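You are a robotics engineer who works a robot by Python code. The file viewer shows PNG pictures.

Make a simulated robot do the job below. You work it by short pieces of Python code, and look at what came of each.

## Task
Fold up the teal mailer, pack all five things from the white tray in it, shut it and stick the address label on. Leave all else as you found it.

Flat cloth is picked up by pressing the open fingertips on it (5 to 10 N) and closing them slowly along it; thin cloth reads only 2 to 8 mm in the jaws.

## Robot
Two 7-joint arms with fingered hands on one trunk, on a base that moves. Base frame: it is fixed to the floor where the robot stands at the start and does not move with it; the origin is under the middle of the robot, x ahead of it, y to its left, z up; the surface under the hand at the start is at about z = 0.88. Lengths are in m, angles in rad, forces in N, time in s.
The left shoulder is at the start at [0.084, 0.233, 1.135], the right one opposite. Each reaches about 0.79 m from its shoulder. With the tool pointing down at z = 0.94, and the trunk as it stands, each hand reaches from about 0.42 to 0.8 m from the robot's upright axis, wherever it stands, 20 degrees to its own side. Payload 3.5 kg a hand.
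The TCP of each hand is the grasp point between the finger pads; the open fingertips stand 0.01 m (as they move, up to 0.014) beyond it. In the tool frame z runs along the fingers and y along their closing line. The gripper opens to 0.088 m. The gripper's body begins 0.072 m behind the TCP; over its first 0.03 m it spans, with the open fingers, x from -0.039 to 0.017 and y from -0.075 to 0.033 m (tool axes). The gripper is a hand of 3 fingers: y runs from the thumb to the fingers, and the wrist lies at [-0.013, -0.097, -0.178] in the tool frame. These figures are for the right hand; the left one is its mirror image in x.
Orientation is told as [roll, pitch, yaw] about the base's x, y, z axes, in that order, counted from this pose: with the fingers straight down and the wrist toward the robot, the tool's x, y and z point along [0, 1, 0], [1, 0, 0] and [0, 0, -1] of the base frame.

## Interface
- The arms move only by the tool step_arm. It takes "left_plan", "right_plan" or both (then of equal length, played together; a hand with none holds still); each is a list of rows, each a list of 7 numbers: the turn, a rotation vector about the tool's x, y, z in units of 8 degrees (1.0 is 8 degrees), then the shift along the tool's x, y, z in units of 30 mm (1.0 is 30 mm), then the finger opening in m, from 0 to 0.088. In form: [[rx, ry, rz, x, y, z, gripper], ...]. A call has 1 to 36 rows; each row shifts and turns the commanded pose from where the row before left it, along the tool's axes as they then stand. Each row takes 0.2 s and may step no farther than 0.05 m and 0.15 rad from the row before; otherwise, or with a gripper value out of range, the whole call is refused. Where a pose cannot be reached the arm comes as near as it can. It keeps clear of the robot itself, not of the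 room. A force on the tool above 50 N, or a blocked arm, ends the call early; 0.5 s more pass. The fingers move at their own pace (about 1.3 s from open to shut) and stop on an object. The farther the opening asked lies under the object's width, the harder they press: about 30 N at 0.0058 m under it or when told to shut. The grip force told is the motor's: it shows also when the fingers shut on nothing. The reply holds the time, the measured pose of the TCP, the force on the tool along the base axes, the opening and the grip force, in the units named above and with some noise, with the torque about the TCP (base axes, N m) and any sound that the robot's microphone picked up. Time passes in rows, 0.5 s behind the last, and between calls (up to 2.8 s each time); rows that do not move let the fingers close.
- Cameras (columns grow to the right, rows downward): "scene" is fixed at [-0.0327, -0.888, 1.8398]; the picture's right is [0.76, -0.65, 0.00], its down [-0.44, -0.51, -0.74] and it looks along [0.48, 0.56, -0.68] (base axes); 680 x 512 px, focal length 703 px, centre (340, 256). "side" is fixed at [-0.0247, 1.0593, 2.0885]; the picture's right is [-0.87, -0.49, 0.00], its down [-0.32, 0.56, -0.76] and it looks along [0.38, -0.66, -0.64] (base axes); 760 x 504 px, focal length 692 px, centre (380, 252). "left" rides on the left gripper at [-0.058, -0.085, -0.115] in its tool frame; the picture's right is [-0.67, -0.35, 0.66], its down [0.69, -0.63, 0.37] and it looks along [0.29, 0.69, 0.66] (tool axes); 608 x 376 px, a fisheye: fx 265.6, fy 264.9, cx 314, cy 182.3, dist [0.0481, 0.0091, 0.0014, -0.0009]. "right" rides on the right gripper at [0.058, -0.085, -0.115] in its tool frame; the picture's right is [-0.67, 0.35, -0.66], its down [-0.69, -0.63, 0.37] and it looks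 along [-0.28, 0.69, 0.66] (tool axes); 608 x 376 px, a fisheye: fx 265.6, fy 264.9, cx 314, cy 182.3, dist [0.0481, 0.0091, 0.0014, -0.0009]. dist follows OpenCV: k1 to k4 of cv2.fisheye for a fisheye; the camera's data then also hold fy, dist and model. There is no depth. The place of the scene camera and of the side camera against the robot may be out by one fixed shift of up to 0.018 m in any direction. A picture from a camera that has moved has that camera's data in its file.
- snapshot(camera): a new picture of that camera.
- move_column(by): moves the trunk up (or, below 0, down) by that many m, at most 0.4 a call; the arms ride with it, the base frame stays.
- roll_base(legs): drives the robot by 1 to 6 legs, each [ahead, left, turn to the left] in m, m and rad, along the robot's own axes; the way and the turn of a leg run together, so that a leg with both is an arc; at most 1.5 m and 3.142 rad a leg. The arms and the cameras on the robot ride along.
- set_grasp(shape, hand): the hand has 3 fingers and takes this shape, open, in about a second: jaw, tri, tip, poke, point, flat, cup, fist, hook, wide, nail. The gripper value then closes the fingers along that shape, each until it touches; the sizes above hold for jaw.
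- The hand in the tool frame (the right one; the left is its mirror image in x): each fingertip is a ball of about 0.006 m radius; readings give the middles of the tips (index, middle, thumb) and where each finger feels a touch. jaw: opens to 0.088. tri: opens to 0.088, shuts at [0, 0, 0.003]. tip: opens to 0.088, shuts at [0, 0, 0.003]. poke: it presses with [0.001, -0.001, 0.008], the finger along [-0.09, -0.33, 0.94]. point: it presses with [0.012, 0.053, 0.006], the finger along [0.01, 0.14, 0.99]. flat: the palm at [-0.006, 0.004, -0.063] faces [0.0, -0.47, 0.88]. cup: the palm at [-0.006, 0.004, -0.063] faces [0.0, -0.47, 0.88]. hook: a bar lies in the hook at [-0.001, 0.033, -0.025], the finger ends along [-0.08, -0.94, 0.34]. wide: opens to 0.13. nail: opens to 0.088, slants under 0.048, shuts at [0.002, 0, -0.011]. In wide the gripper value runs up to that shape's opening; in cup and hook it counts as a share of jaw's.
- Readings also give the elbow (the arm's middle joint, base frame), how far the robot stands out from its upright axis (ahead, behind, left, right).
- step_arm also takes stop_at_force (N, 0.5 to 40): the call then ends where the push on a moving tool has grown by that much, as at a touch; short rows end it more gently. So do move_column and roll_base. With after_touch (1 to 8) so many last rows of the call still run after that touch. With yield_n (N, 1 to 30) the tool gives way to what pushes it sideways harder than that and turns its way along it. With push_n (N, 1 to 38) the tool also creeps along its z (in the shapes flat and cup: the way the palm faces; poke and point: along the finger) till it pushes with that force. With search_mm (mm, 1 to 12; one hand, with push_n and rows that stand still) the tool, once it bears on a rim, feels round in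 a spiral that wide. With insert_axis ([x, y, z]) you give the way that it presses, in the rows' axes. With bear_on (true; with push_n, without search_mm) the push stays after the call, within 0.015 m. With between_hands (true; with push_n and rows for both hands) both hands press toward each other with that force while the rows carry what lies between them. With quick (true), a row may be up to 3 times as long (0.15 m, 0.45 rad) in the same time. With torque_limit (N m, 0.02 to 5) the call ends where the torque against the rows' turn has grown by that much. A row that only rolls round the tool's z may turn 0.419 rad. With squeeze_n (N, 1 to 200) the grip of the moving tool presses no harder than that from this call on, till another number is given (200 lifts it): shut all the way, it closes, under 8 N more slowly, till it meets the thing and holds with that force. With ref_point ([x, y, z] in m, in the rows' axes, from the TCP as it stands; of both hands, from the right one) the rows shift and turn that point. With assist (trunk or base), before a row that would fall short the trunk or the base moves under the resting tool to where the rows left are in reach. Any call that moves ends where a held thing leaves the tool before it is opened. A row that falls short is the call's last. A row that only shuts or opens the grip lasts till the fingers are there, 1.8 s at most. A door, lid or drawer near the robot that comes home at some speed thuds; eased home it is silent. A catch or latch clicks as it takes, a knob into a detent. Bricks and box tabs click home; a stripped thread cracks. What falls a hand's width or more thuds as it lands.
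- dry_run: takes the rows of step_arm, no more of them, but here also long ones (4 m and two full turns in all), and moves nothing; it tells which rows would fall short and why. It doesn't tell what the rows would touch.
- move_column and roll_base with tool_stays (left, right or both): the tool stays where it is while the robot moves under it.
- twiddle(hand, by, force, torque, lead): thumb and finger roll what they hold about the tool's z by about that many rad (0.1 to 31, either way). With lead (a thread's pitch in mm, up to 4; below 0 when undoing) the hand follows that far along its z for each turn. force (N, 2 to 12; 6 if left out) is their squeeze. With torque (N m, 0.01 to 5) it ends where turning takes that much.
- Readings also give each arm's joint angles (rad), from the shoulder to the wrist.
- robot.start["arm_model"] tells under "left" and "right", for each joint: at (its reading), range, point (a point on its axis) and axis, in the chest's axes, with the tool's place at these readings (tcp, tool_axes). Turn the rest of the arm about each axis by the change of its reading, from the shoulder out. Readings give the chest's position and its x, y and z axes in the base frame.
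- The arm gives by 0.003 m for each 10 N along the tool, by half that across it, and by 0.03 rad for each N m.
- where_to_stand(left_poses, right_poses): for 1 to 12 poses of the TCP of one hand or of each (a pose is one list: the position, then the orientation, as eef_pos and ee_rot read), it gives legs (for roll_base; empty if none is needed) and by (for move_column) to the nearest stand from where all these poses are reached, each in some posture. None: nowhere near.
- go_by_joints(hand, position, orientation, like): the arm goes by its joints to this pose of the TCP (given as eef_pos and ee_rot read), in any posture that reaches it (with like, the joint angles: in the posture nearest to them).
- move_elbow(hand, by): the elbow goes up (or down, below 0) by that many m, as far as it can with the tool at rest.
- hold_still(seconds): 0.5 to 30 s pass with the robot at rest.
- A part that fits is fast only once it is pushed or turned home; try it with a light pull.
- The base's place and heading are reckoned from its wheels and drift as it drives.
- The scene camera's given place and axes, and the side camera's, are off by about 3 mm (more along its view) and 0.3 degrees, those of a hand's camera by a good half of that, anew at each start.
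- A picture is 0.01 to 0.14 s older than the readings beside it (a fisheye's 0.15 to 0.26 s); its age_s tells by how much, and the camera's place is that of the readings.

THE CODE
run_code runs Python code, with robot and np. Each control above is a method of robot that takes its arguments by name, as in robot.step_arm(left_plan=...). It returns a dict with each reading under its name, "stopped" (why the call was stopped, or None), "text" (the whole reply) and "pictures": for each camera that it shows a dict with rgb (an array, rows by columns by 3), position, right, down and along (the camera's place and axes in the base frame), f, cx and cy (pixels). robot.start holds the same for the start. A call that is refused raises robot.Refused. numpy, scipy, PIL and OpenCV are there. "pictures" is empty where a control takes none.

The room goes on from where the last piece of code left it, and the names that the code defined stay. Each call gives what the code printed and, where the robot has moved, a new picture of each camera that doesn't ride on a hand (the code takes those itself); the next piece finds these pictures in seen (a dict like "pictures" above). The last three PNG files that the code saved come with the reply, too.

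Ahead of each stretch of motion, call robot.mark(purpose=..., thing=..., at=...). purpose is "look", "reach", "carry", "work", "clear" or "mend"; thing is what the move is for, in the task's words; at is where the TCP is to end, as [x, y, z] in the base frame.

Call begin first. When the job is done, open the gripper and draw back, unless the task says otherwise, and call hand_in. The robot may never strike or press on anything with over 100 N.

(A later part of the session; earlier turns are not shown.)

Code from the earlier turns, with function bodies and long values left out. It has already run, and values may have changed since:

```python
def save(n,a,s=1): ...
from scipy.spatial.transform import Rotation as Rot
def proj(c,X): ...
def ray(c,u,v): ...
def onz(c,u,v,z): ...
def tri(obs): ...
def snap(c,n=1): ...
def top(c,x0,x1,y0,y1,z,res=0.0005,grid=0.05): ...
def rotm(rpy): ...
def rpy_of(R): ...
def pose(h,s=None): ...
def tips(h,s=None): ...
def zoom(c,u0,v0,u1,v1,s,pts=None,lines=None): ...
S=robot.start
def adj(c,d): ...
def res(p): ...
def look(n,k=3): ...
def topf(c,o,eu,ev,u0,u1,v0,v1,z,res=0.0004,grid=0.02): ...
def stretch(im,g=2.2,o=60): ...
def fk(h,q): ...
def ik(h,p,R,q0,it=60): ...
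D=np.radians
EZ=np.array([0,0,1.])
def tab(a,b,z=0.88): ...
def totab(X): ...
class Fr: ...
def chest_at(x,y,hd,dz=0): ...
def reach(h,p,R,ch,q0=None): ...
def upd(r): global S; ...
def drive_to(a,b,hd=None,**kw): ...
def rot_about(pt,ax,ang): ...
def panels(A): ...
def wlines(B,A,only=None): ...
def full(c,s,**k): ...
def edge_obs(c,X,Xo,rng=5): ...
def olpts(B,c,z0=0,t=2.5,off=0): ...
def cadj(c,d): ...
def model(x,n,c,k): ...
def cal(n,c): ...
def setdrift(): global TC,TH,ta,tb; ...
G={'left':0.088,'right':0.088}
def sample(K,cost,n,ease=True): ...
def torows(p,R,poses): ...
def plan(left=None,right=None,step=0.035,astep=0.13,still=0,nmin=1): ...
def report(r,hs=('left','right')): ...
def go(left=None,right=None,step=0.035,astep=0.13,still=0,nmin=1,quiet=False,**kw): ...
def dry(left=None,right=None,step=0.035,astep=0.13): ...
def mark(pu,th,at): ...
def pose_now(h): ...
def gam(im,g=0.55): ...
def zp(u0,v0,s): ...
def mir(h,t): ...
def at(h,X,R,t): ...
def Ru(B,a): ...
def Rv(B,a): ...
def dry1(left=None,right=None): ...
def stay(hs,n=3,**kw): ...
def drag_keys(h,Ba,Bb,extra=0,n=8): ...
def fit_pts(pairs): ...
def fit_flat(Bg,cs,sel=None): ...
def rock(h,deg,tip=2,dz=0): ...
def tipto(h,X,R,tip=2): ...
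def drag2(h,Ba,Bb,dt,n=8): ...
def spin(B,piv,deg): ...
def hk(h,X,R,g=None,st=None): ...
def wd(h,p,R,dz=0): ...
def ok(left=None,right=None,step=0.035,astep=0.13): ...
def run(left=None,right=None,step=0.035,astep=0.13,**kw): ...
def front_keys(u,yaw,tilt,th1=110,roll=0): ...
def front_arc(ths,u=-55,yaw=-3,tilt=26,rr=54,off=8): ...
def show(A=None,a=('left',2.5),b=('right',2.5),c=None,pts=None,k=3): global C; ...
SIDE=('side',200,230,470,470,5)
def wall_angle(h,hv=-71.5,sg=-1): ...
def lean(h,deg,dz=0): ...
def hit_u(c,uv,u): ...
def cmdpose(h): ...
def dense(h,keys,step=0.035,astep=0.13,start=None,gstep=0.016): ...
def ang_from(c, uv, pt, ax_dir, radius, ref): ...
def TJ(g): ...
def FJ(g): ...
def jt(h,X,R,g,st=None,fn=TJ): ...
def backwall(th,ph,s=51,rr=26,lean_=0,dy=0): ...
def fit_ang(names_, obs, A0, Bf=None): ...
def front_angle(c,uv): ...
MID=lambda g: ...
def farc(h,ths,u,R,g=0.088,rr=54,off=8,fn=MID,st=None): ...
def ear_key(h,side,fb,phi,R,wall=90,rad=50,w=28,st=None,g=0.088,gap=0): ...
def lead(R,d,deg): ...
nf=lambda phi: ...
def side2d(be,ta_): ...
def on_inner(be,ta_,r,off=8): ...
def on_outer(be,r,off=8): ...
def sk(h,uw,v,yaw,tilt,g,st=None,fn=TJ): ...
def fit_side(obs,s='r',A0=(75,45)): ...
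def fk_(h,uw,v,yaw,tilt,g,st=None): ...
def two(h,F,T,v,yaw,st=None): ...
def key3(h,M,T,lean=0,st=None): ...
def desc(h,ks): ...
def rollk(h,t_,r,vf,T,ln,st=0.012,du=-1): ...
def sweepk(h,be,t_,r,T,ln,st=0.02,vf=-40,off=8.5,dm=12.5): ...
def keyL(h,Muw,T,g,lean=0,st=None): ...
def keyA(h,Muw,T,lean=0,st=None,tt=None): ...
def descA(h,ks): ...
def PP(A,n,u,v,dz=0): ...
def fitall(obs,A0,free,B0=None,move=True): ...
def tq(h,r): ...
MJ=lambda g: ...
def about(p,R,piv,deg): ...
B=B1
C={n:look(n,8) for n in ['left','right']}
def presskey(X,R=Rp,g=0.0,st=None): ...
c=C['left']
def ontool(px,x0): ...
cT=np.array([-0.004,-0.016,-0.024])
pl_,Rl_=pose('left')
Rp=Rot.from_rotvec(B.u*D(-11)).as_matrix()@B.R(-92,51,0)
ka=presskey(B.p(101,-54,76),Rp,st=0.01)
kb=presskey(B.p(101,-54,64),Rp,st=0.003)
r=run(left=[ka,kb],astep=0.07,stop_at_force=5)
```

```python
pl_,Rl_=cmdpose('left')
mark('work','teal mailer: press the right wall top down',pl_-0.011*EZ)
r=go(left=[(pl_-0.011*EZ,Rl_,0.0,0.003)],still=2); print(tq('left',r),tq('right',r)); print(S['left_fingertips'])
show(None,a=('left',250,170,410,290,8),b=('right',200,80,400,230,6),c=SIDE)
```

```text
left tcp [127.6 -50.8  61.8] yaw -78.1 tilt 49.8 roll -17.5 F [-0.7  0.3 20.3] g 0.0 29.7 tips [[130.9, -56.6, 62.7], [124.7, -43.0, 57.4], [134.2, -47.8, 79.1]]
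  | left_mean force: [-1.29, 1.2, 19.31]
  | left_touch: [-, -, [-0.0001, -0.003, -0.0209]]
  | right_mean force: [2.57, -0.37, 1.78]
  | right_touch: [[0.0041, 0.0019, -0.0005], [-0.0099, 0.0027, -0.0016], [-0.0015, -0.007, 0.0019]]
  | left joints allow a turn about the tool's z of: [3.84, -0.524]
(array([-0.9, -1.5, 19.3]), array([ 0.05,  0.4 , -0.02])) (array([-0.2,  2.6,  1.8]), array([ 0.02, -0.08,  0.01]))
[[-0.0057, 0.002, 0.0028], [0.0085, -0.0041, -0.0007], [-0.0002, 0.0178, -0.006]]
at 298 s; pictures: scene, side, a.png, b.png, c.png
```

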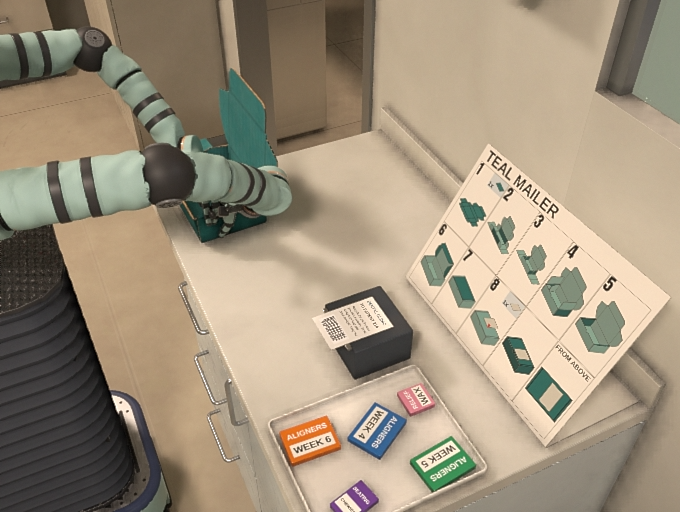

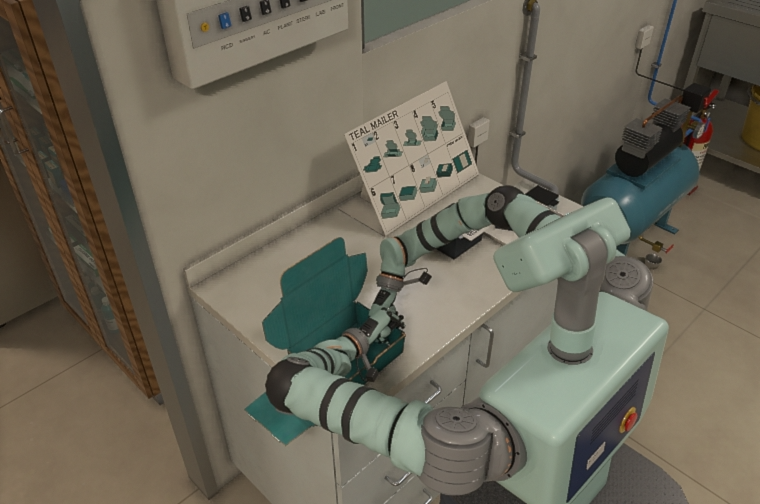

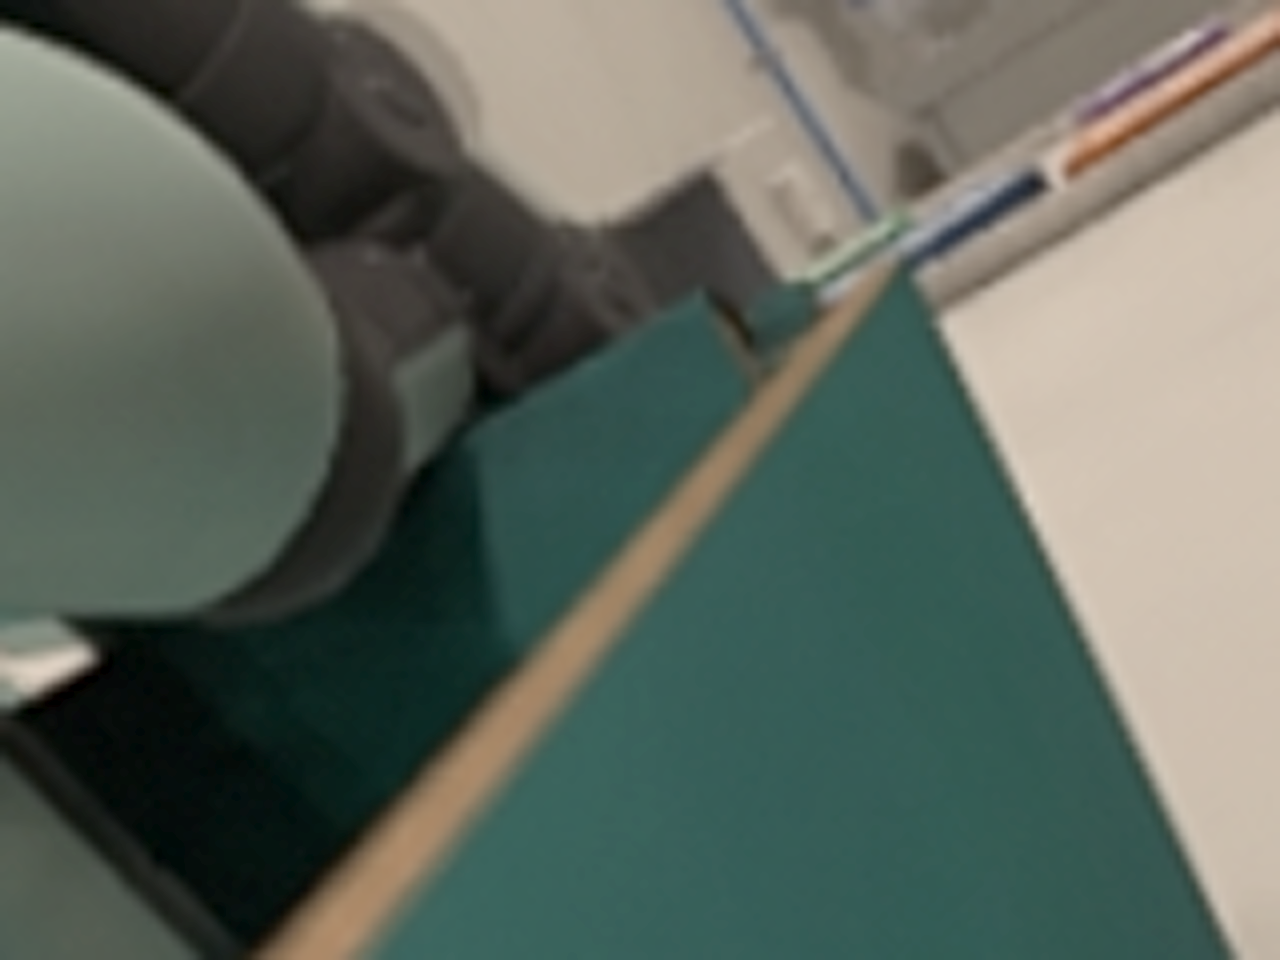

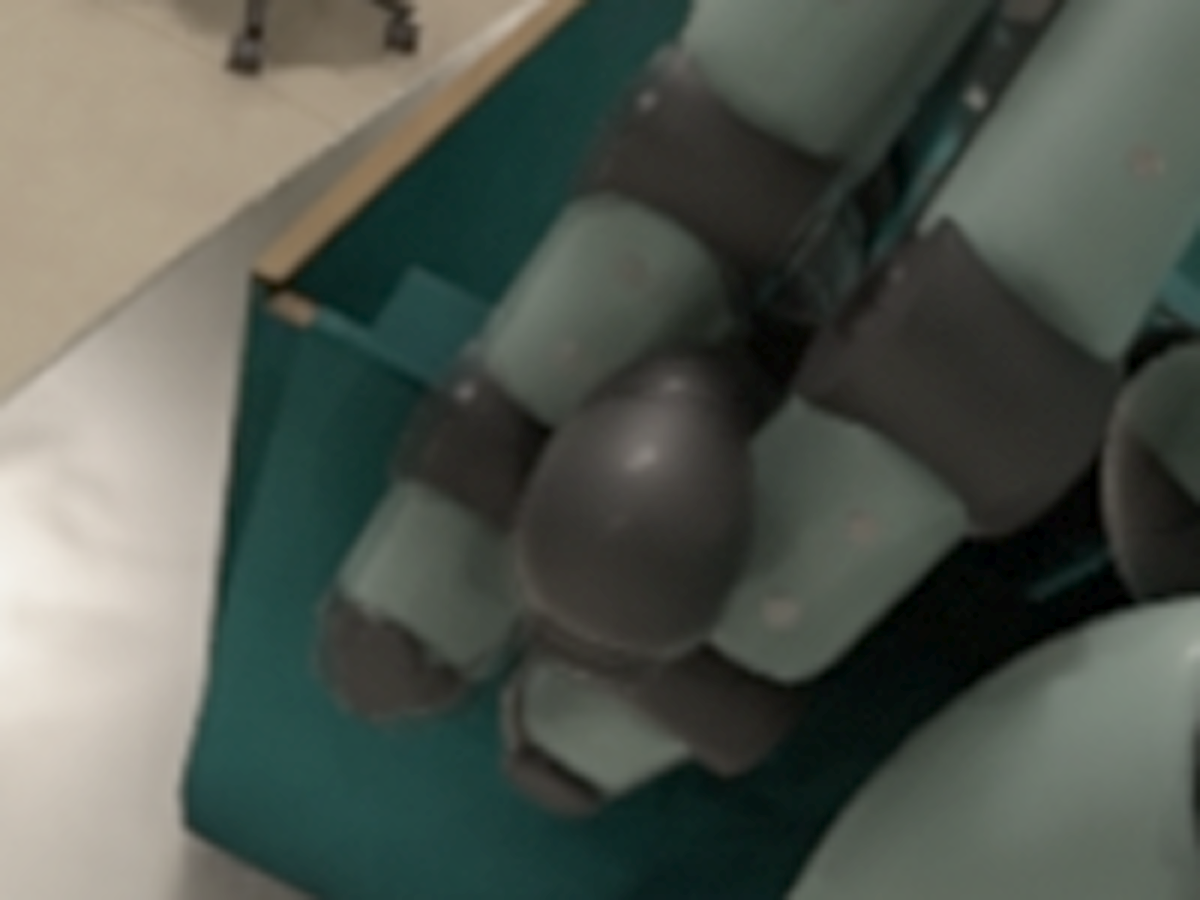

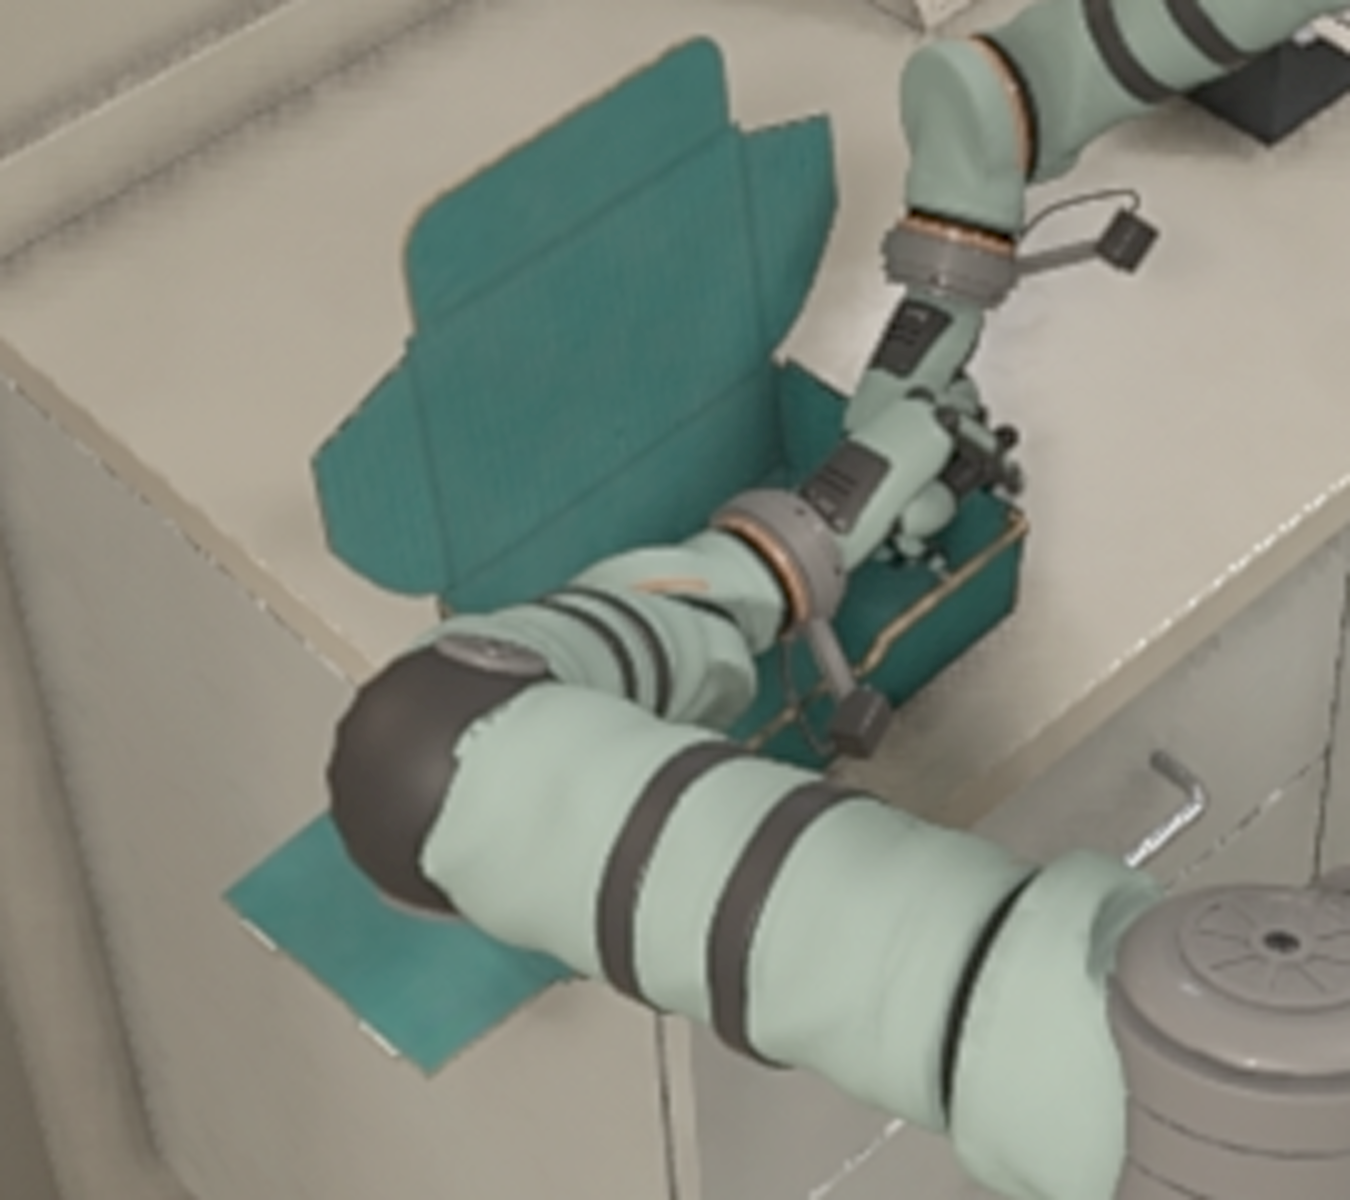

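```python
pr,_=pose('right'); mark('work','teal mailer: press the right wall top down',pr)
r=stay(['right'],5,squeeze_n=10); report(r,['left']); print(tq('left',r),tq('right',r)); print(S['left_fingertips'])
show(None,a=('left',250,170,410,290,8),b=('right',200,80,400,230,6),c=SIDE)
```

```text
right tcp [107.3 -31.2  15.7] yaw 85.7 tilt 4.9 roll 21.9 F [ 1.9  1.3 -0.1] g 0.0095 10.3 tips [[100.8, -35.5, 15.9], [100.3, -24.1, 11.7], [118.1, -33.6, 11.7]]
  | left_mean force: [-1.7, 2.21, 16.11]
  | right_mean force: [0.71, -1.78, 0.11]
  | right_touch: [[0.0045, 0.002, 0.0007], [-0.0078, 0.0041, 0.0009], [0.0002, -0.007, 0.0027]]
  | right joints allow a turn about the tool's z of: [1.047, -0.524]
left tcp [128.  -52.7  60.1] yaw -78.1 tilt 49.8 roll -17.5 F [-1.7 -4.6 15.9] g 0.0 29.8 tips [[128.2, -58.0, 58.4], [123.6, -44.3, 55.3], [133.1, -46.7, 79.6]]
  | left_mean force: [-1.7, 2.21, 16.11]
  | right_mean force: [0.71, -1.78, 0.11]
  | right_touch: [[0.0045, 0.002, 0.0007], [-0.0078, 0.0041, 0.0009], [0.0002, -0.007, 0.0027]]
  | right joints allow a turn about the tool's z of: [1.047, -0.524]
(array([-1.8, -2.1, 16.1]), array([0.09, 0.29, 0.1 ])) (array([1.6, 1.1, 0.1]), array([ 0.04, -0.02,  0.  ]))
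[[-0.0049, -0.0019, 0.0019], [0.009, -0.0054, -0.0017], [0.0022, 0.0189, -0.0089]]
at 301 s; pictures: scene, side, a.png, b.png, c.png
```

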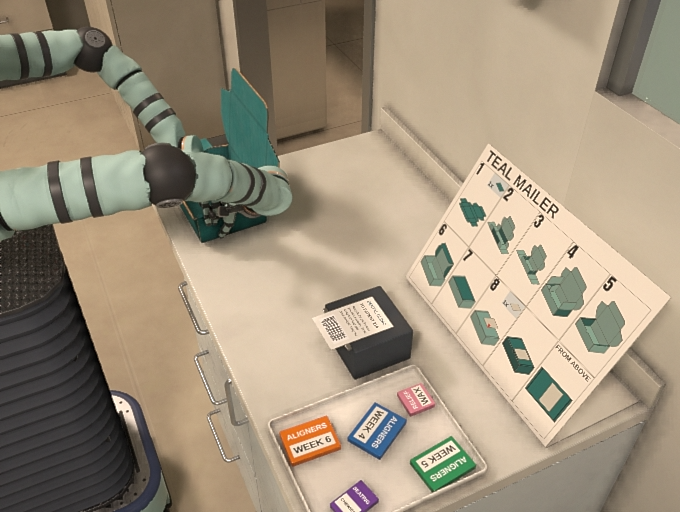

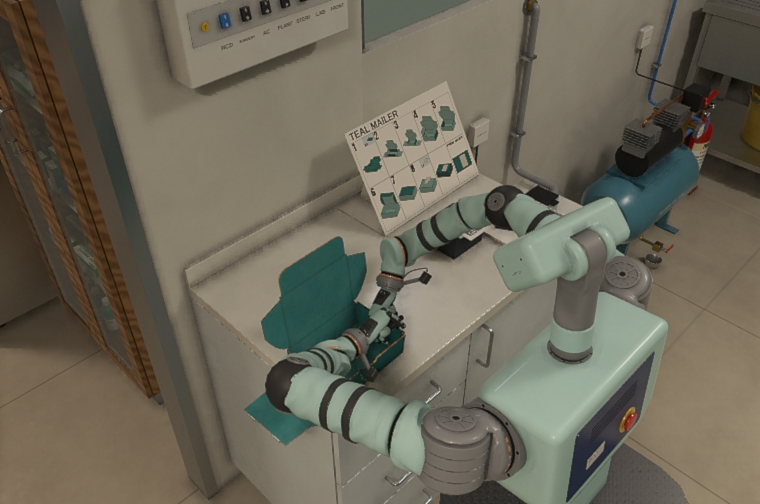

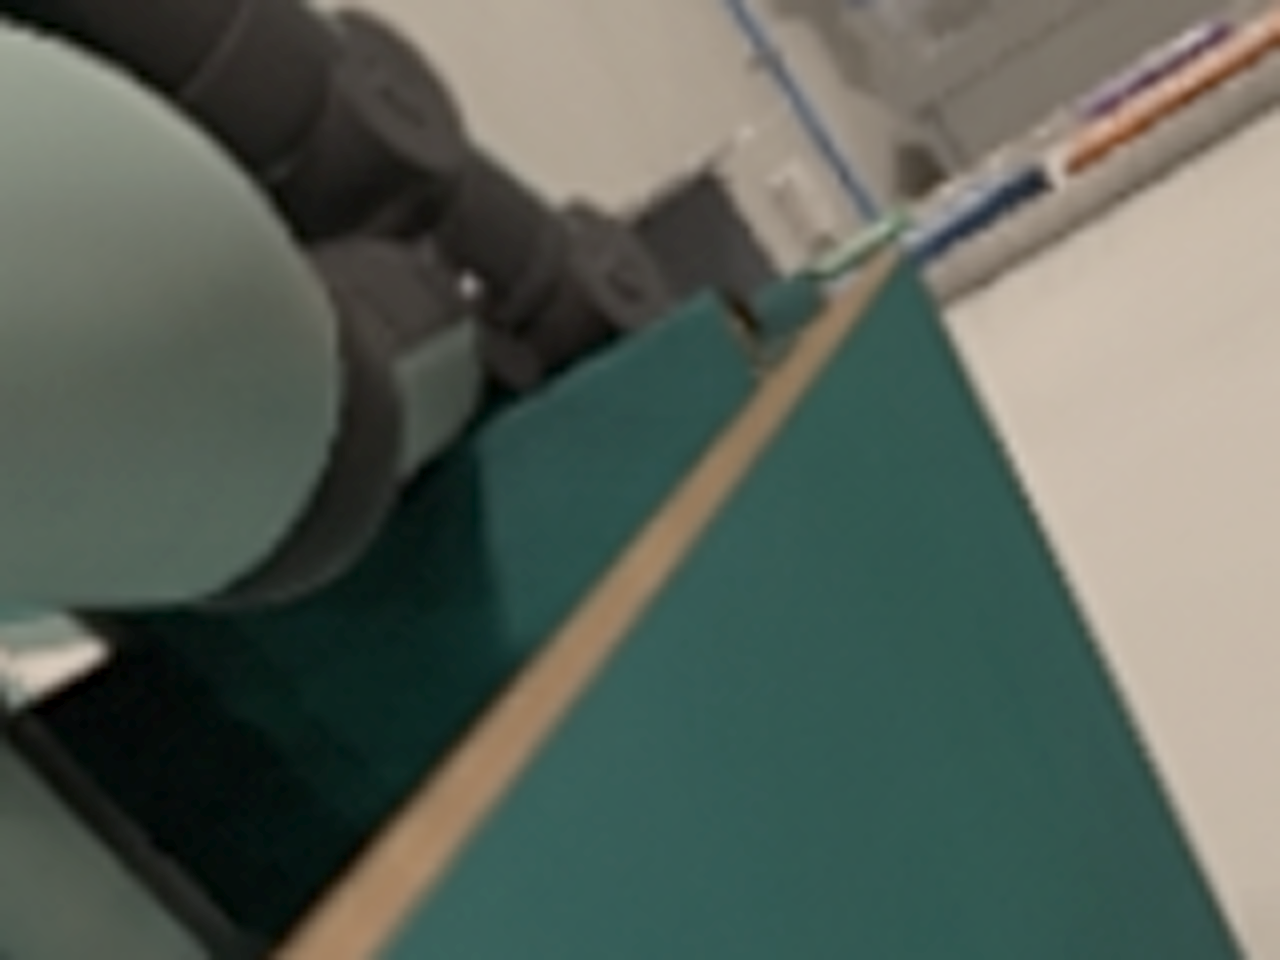

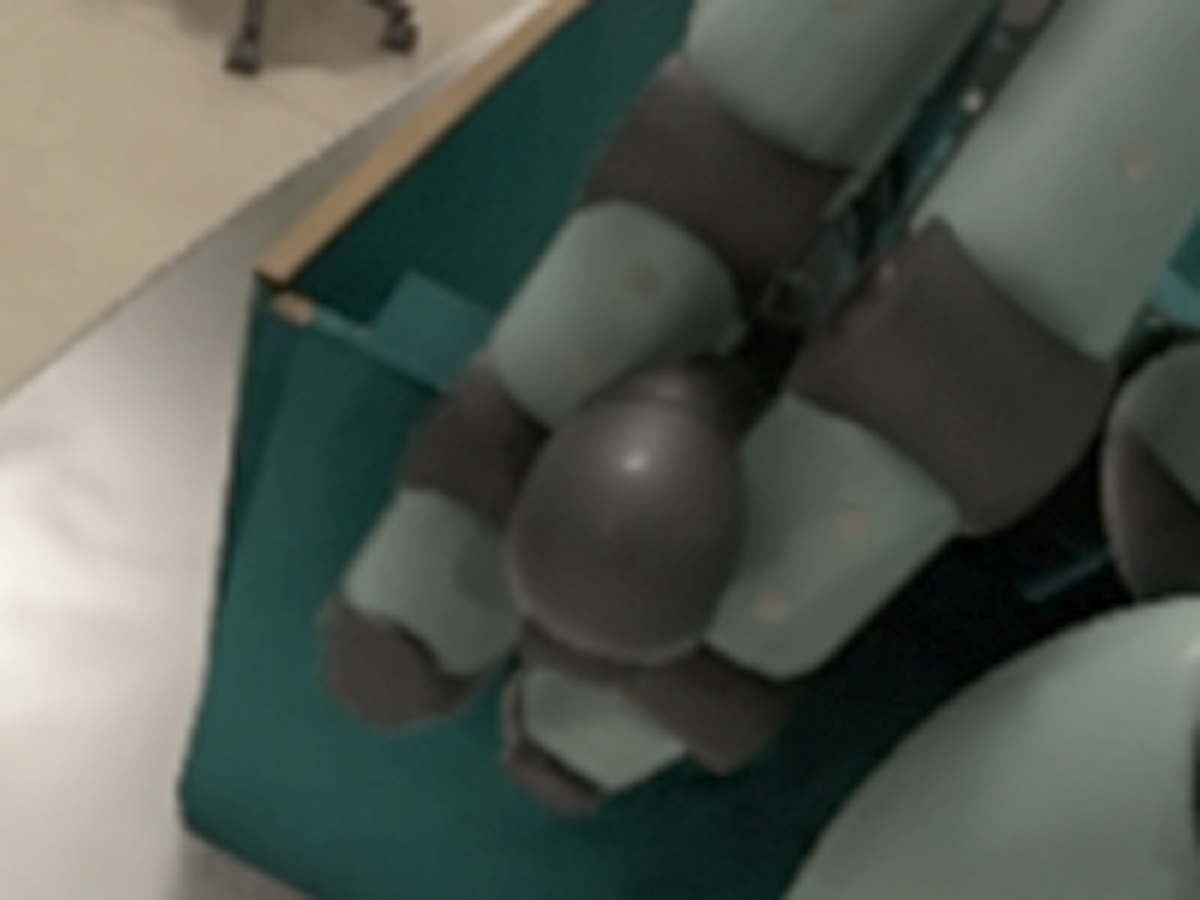

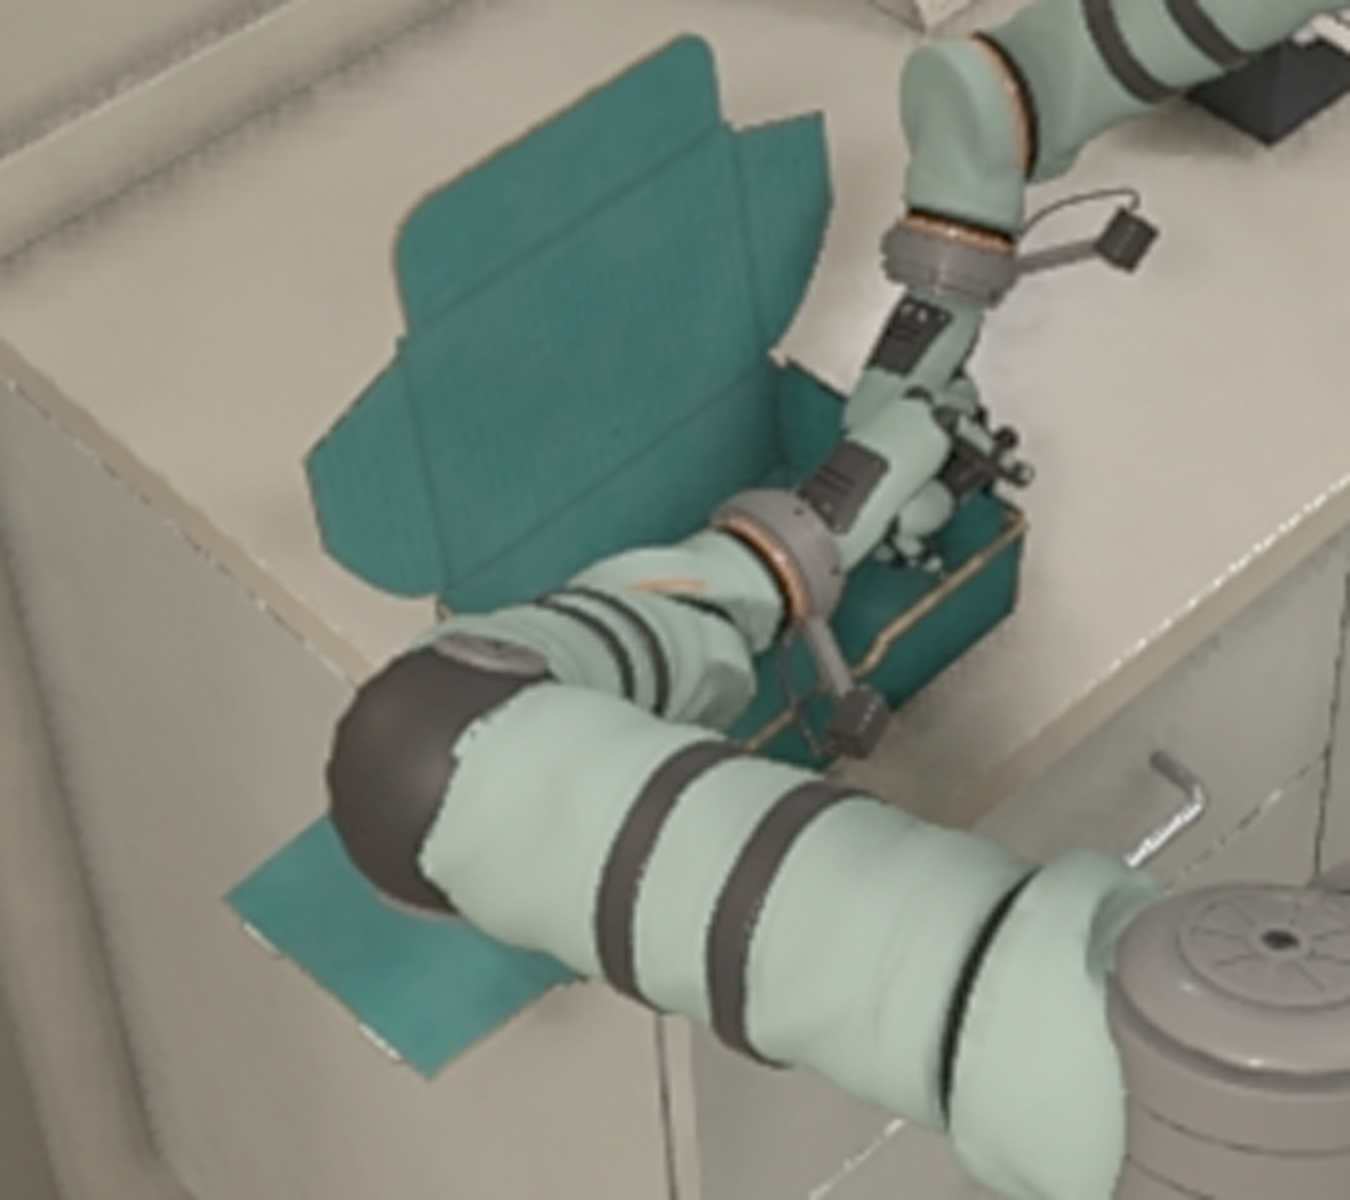

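```python
def nudge(h,du=0,dv=0,dw=0,n=4,still=2,g=None,**kw):
    p,R=pose(h); d=R.T@(B.u*du+B.v*dv+EZ*dw)/30/n; g=G[h] if g is None else g; G[h]=g
    r=upd(robot.step_arm(**{h+'_plan':[[0,0,0,*d,g]]*n+[[0,0,0,0,0,0,g]]*still},**kw)); report(r); print(tq('left',r),tq('right',r)); return r
pl_,_=pose('left'); mark('work','teal mailer: press the right wall top down',pl_-0.004*EZ)
r=nudge('left',-3.5,0,-8,n=5)
show(None,a=('left',250,170,410,290,8),b=('right',200,80,400,230,6),c=SIDE)
```

```text
left tcp [125.4 -52.7  56.8] yaw -78.1 tilt 50.0 roll -17.4 F [-2.  -4.5 22.4] g 0.0 30.0 tips [[125.4, -59.2, 55.1], [122.7, -44.5, 52.8], [131.9, -46.1, 80.1]]
right tcp [107.5 -31.8  15.4] yaw 85.9 tilt 4.8 roll 21.8 F [ 2.1  1.6 -1.2] g 0.0105 10.7 tips [[100.2, -36.2, 15.9], [99.5, -23.3, 11.3], [117.7, -32.3, 12.6]]
  | left_mean force: [-4.24, 2.68, 23.75]
  | right_mean force: [2.17, -2.1, -0.03]
  | right_touch: [[0.0037, 0.0033, 0.0008], [-0.0084, 0.003, -0.0008], [0.0002, -0.0066, 0.0029]]
  | left joints allow a turn about the tool's z of: [3.84, -0.698]
(array([-1.7, -4.7, 23.8]), array([0.17, 0.37, 0.07])) (array([ 1.6,  2.6, -0. ]), array([-0.02, -0.06,  0.02]))
at 303 s; pictures: scene, side, a.png, b.png, c.png
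```

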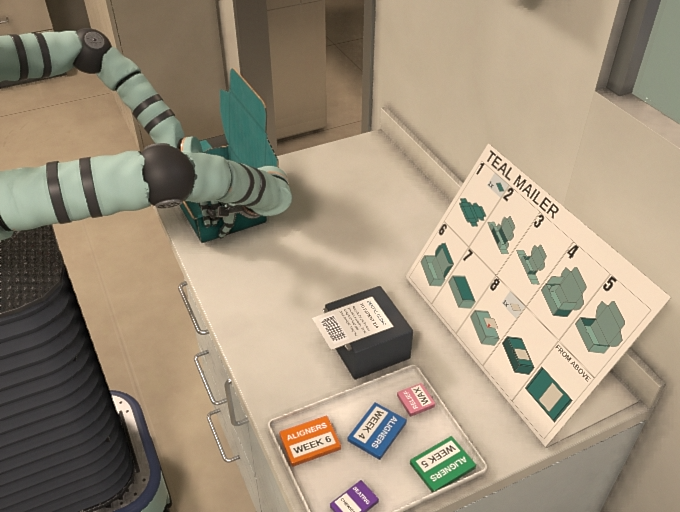

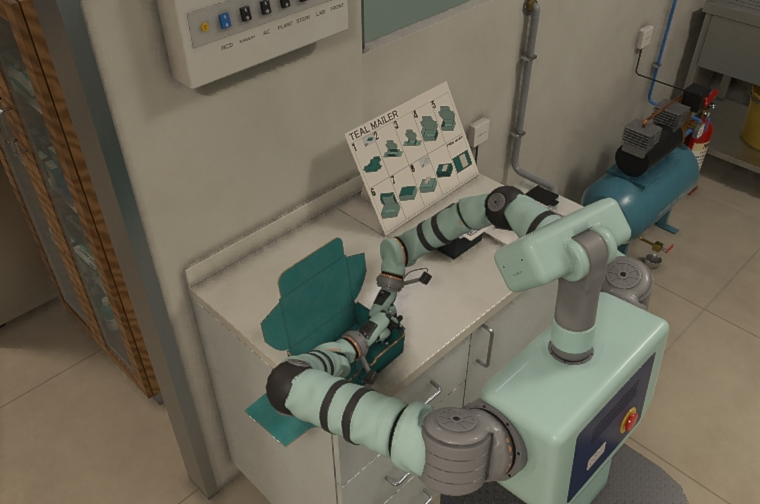

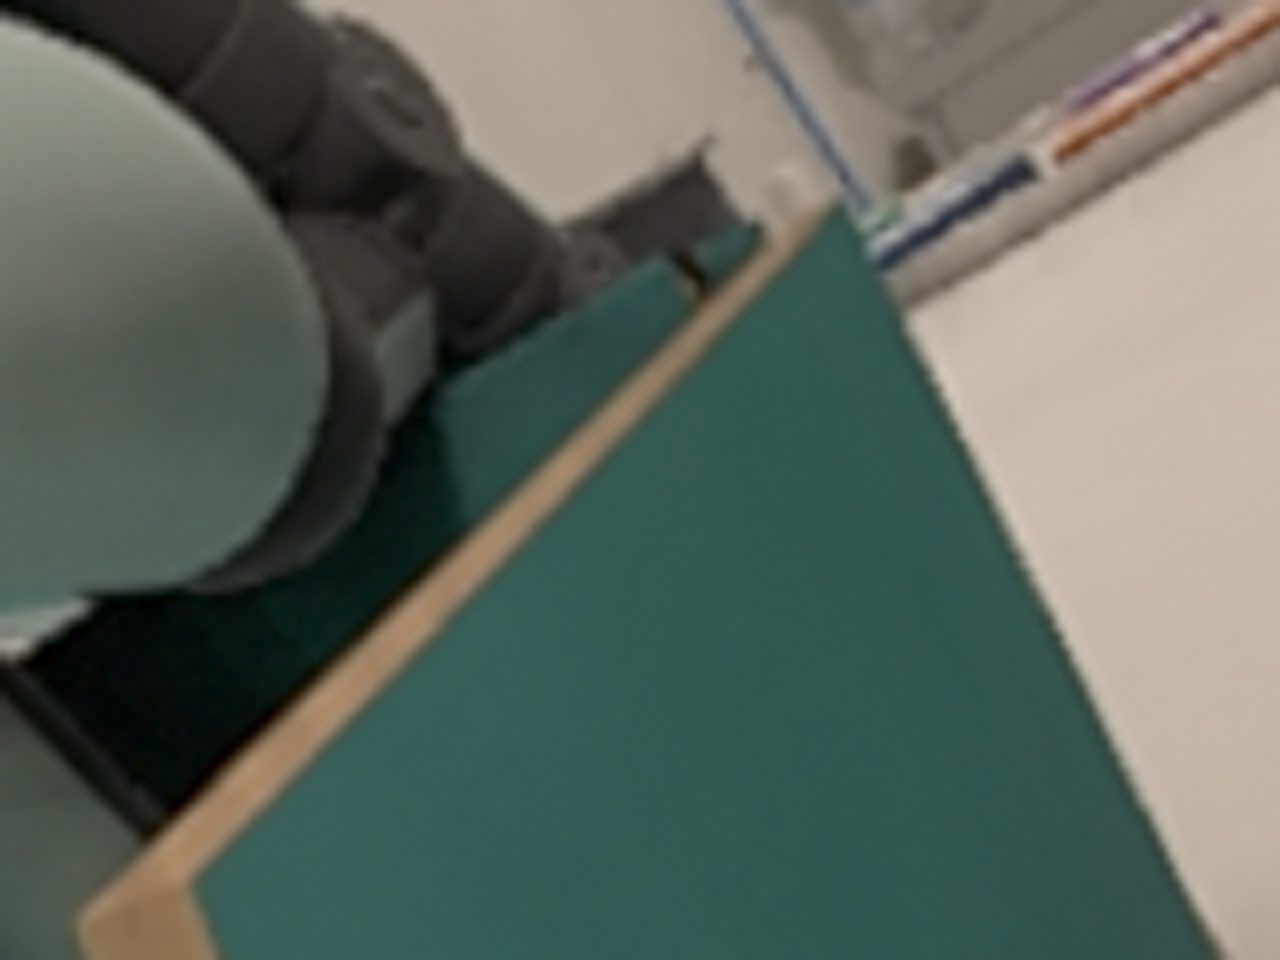

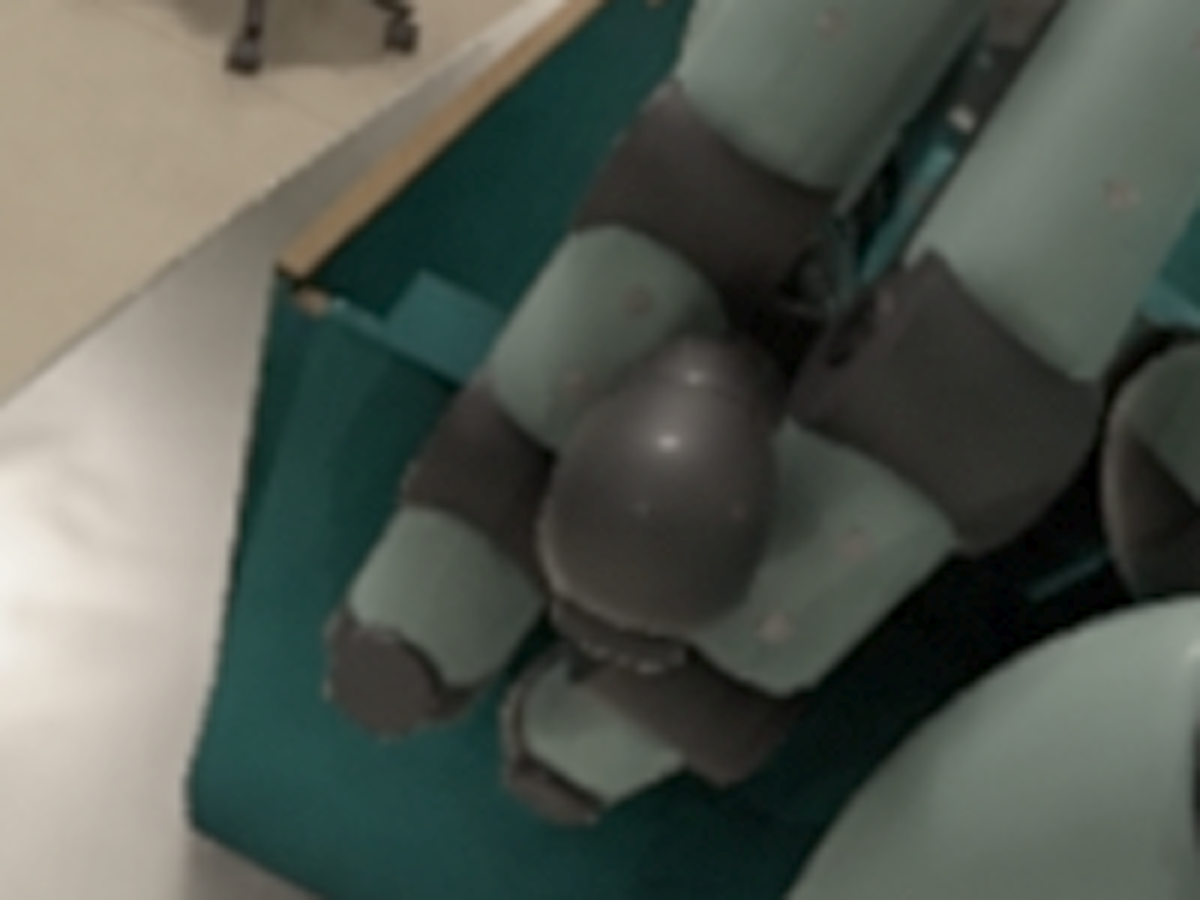

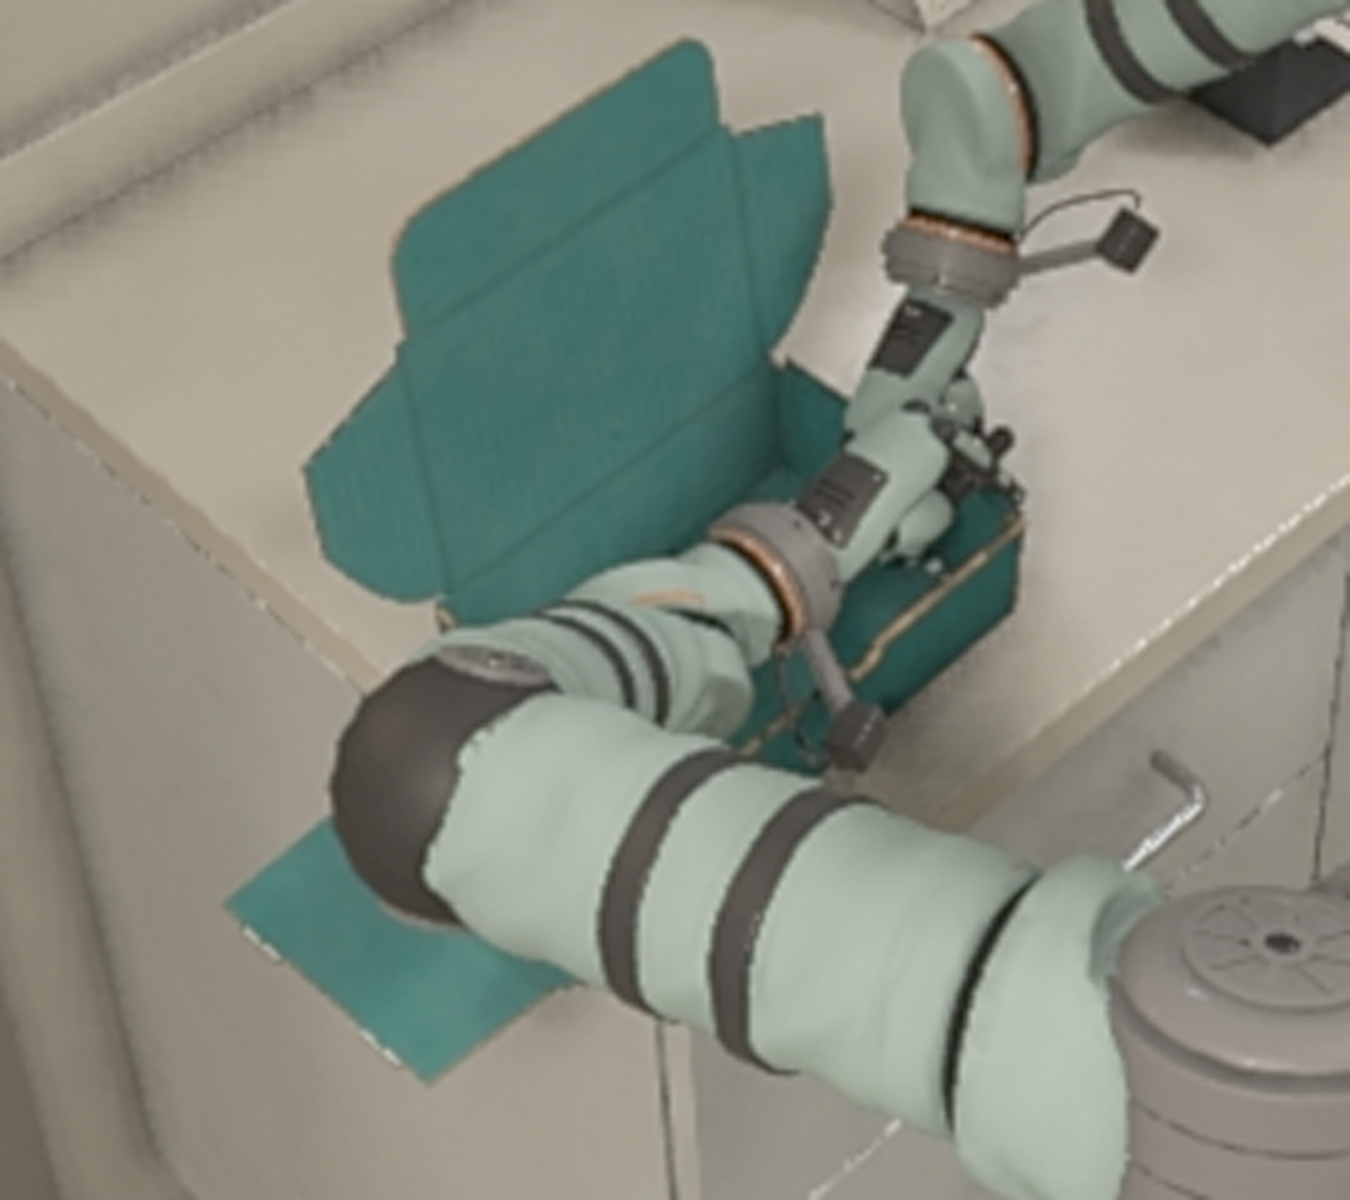

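```python
C={n:look(n,12) for n in ['left','right']}
save('a.png',gam(zoom(C['left'],315,180,375,225,20),0.6))
save('b.png',gam(zoom(C['right'],235,110,295,155,20),0.6))
print(B.inv(np.array(C['left']['position'])),B.inv(np.array(C['right']['position'])))
```

```text
[ -17.4892 -105.6386   75.1104] [203.6267 -48.9414 136.0885]
at 303 s; pictures: a.png, b.png
```

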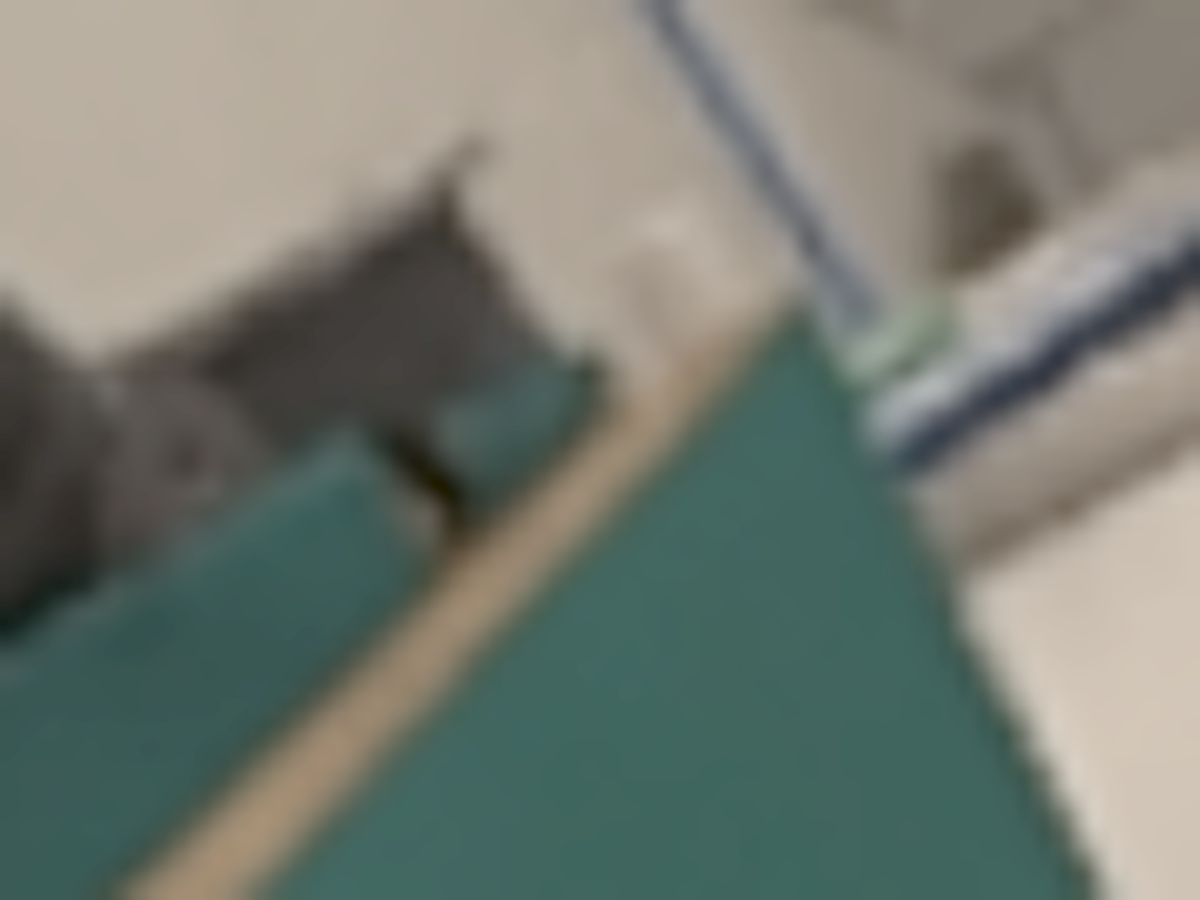

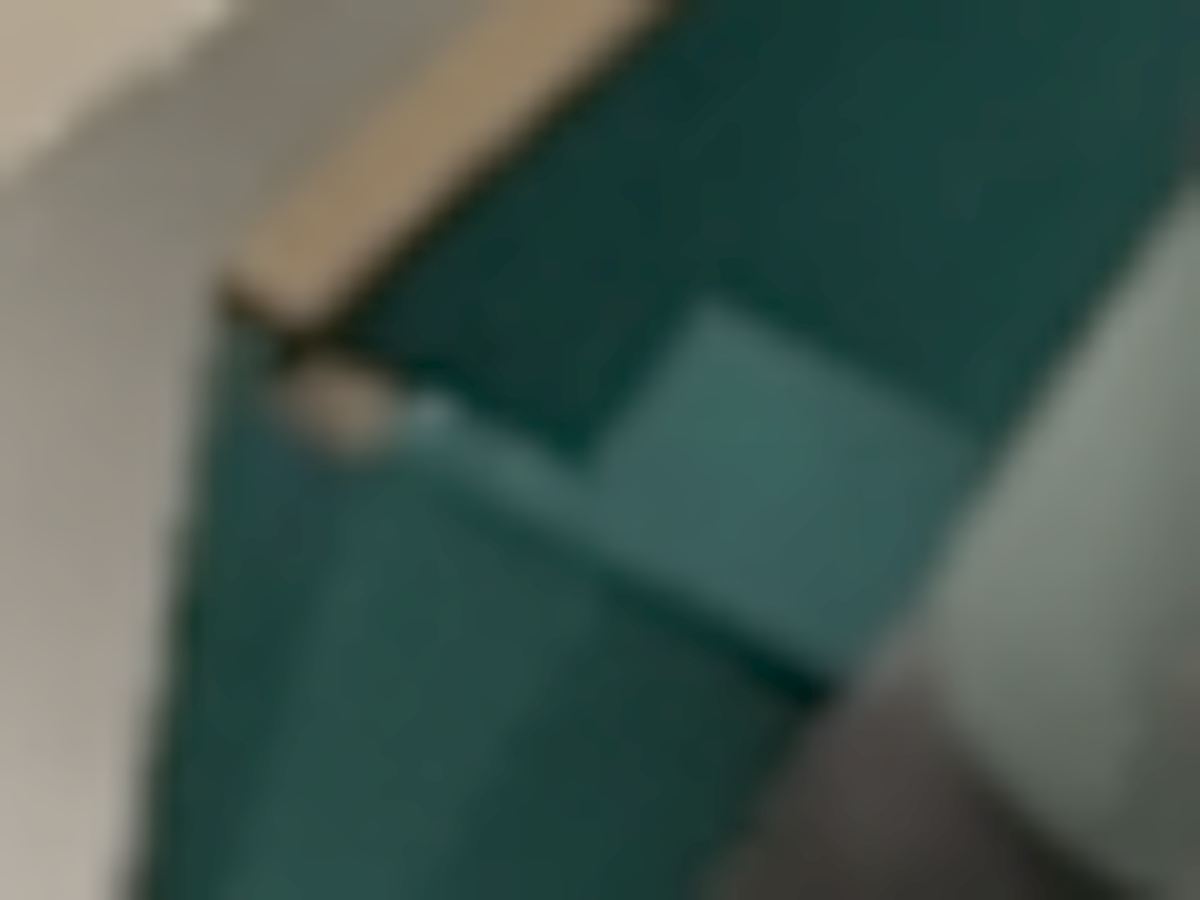

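```python
pr,_=pose('right'); mark('work','teal mailer: press the inner wall out against the ears',pr)
r=stay(['right'],5,squeeze_n=28); report(r,['left']); print(tq('left',r),tq('right',r)); print(S['left_fingertips'])
C={n:look(n,8) for n in ['left','right']}
save('a.png',gam(zoom(C['left'],315,180,375,225,20),0.6))
save('b.png',gam(zoom(C['right'],235,110,295,155,20),0.6))
```

```text
right tcp [109.  -31.   14.9] yaw 85.7 tilt 4.8 roll 21.8 F [1.8 3.8 0.1] g 0.0077 28.1 tips [[101.9, -35.3, 16.3], [102.8, -24.9, 12.2], [119.2, -32.6, 12.3]]
  | left_mean force: [-4.18, 1.81, 20.43]
  | right_mean force: [2.04, -2.38, 0.11]
  | right_touch: [[0.0049, 0.003, 0.0007], [-0.0069, 0.0019, -0.0002], [0.0003, -0.0062, 0.002]]
  | right joints allow a turn about the tool's z of: [1.047, -0.524]
left tcp [125.6 -52.8  54.7] yaw -78.0 tilt 50.0 roll -17.6 F [-0.3 -4.9 19.8] g 0.0 30.1 tips [[123.7, -58.8, 51.9], [121.3, -44.3, 48.9], [132.1, -46.2, 78.0]]
  | left_mean force: [-4.18, 1.81, 20.43]
  | right_mean force: [2.04, -2.38, 0.11]
  | right_touch: [[0.0049, 0.003, 0.0007], [-0.0069, 0.0019, -0.0002], [0.0003, -0.0062, 0.002]]
  | right joints allow a turn about the tool's z of: [1.047, -0.524]
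(array([-0.9, -4.5, 20.4]), array([0.14, 0.3 , 0.09])) (array([1.9, 2.5, 0.1]), array([ 0.05, -0.05, -0.03]))
[[-0.0054, -0.0041, 0.0011], [0.0094, -0.006, -0.001], [0.0021, 0.0228, -0.0102]]
at 305 s; pictures: scene, side, a.png, b.png
```

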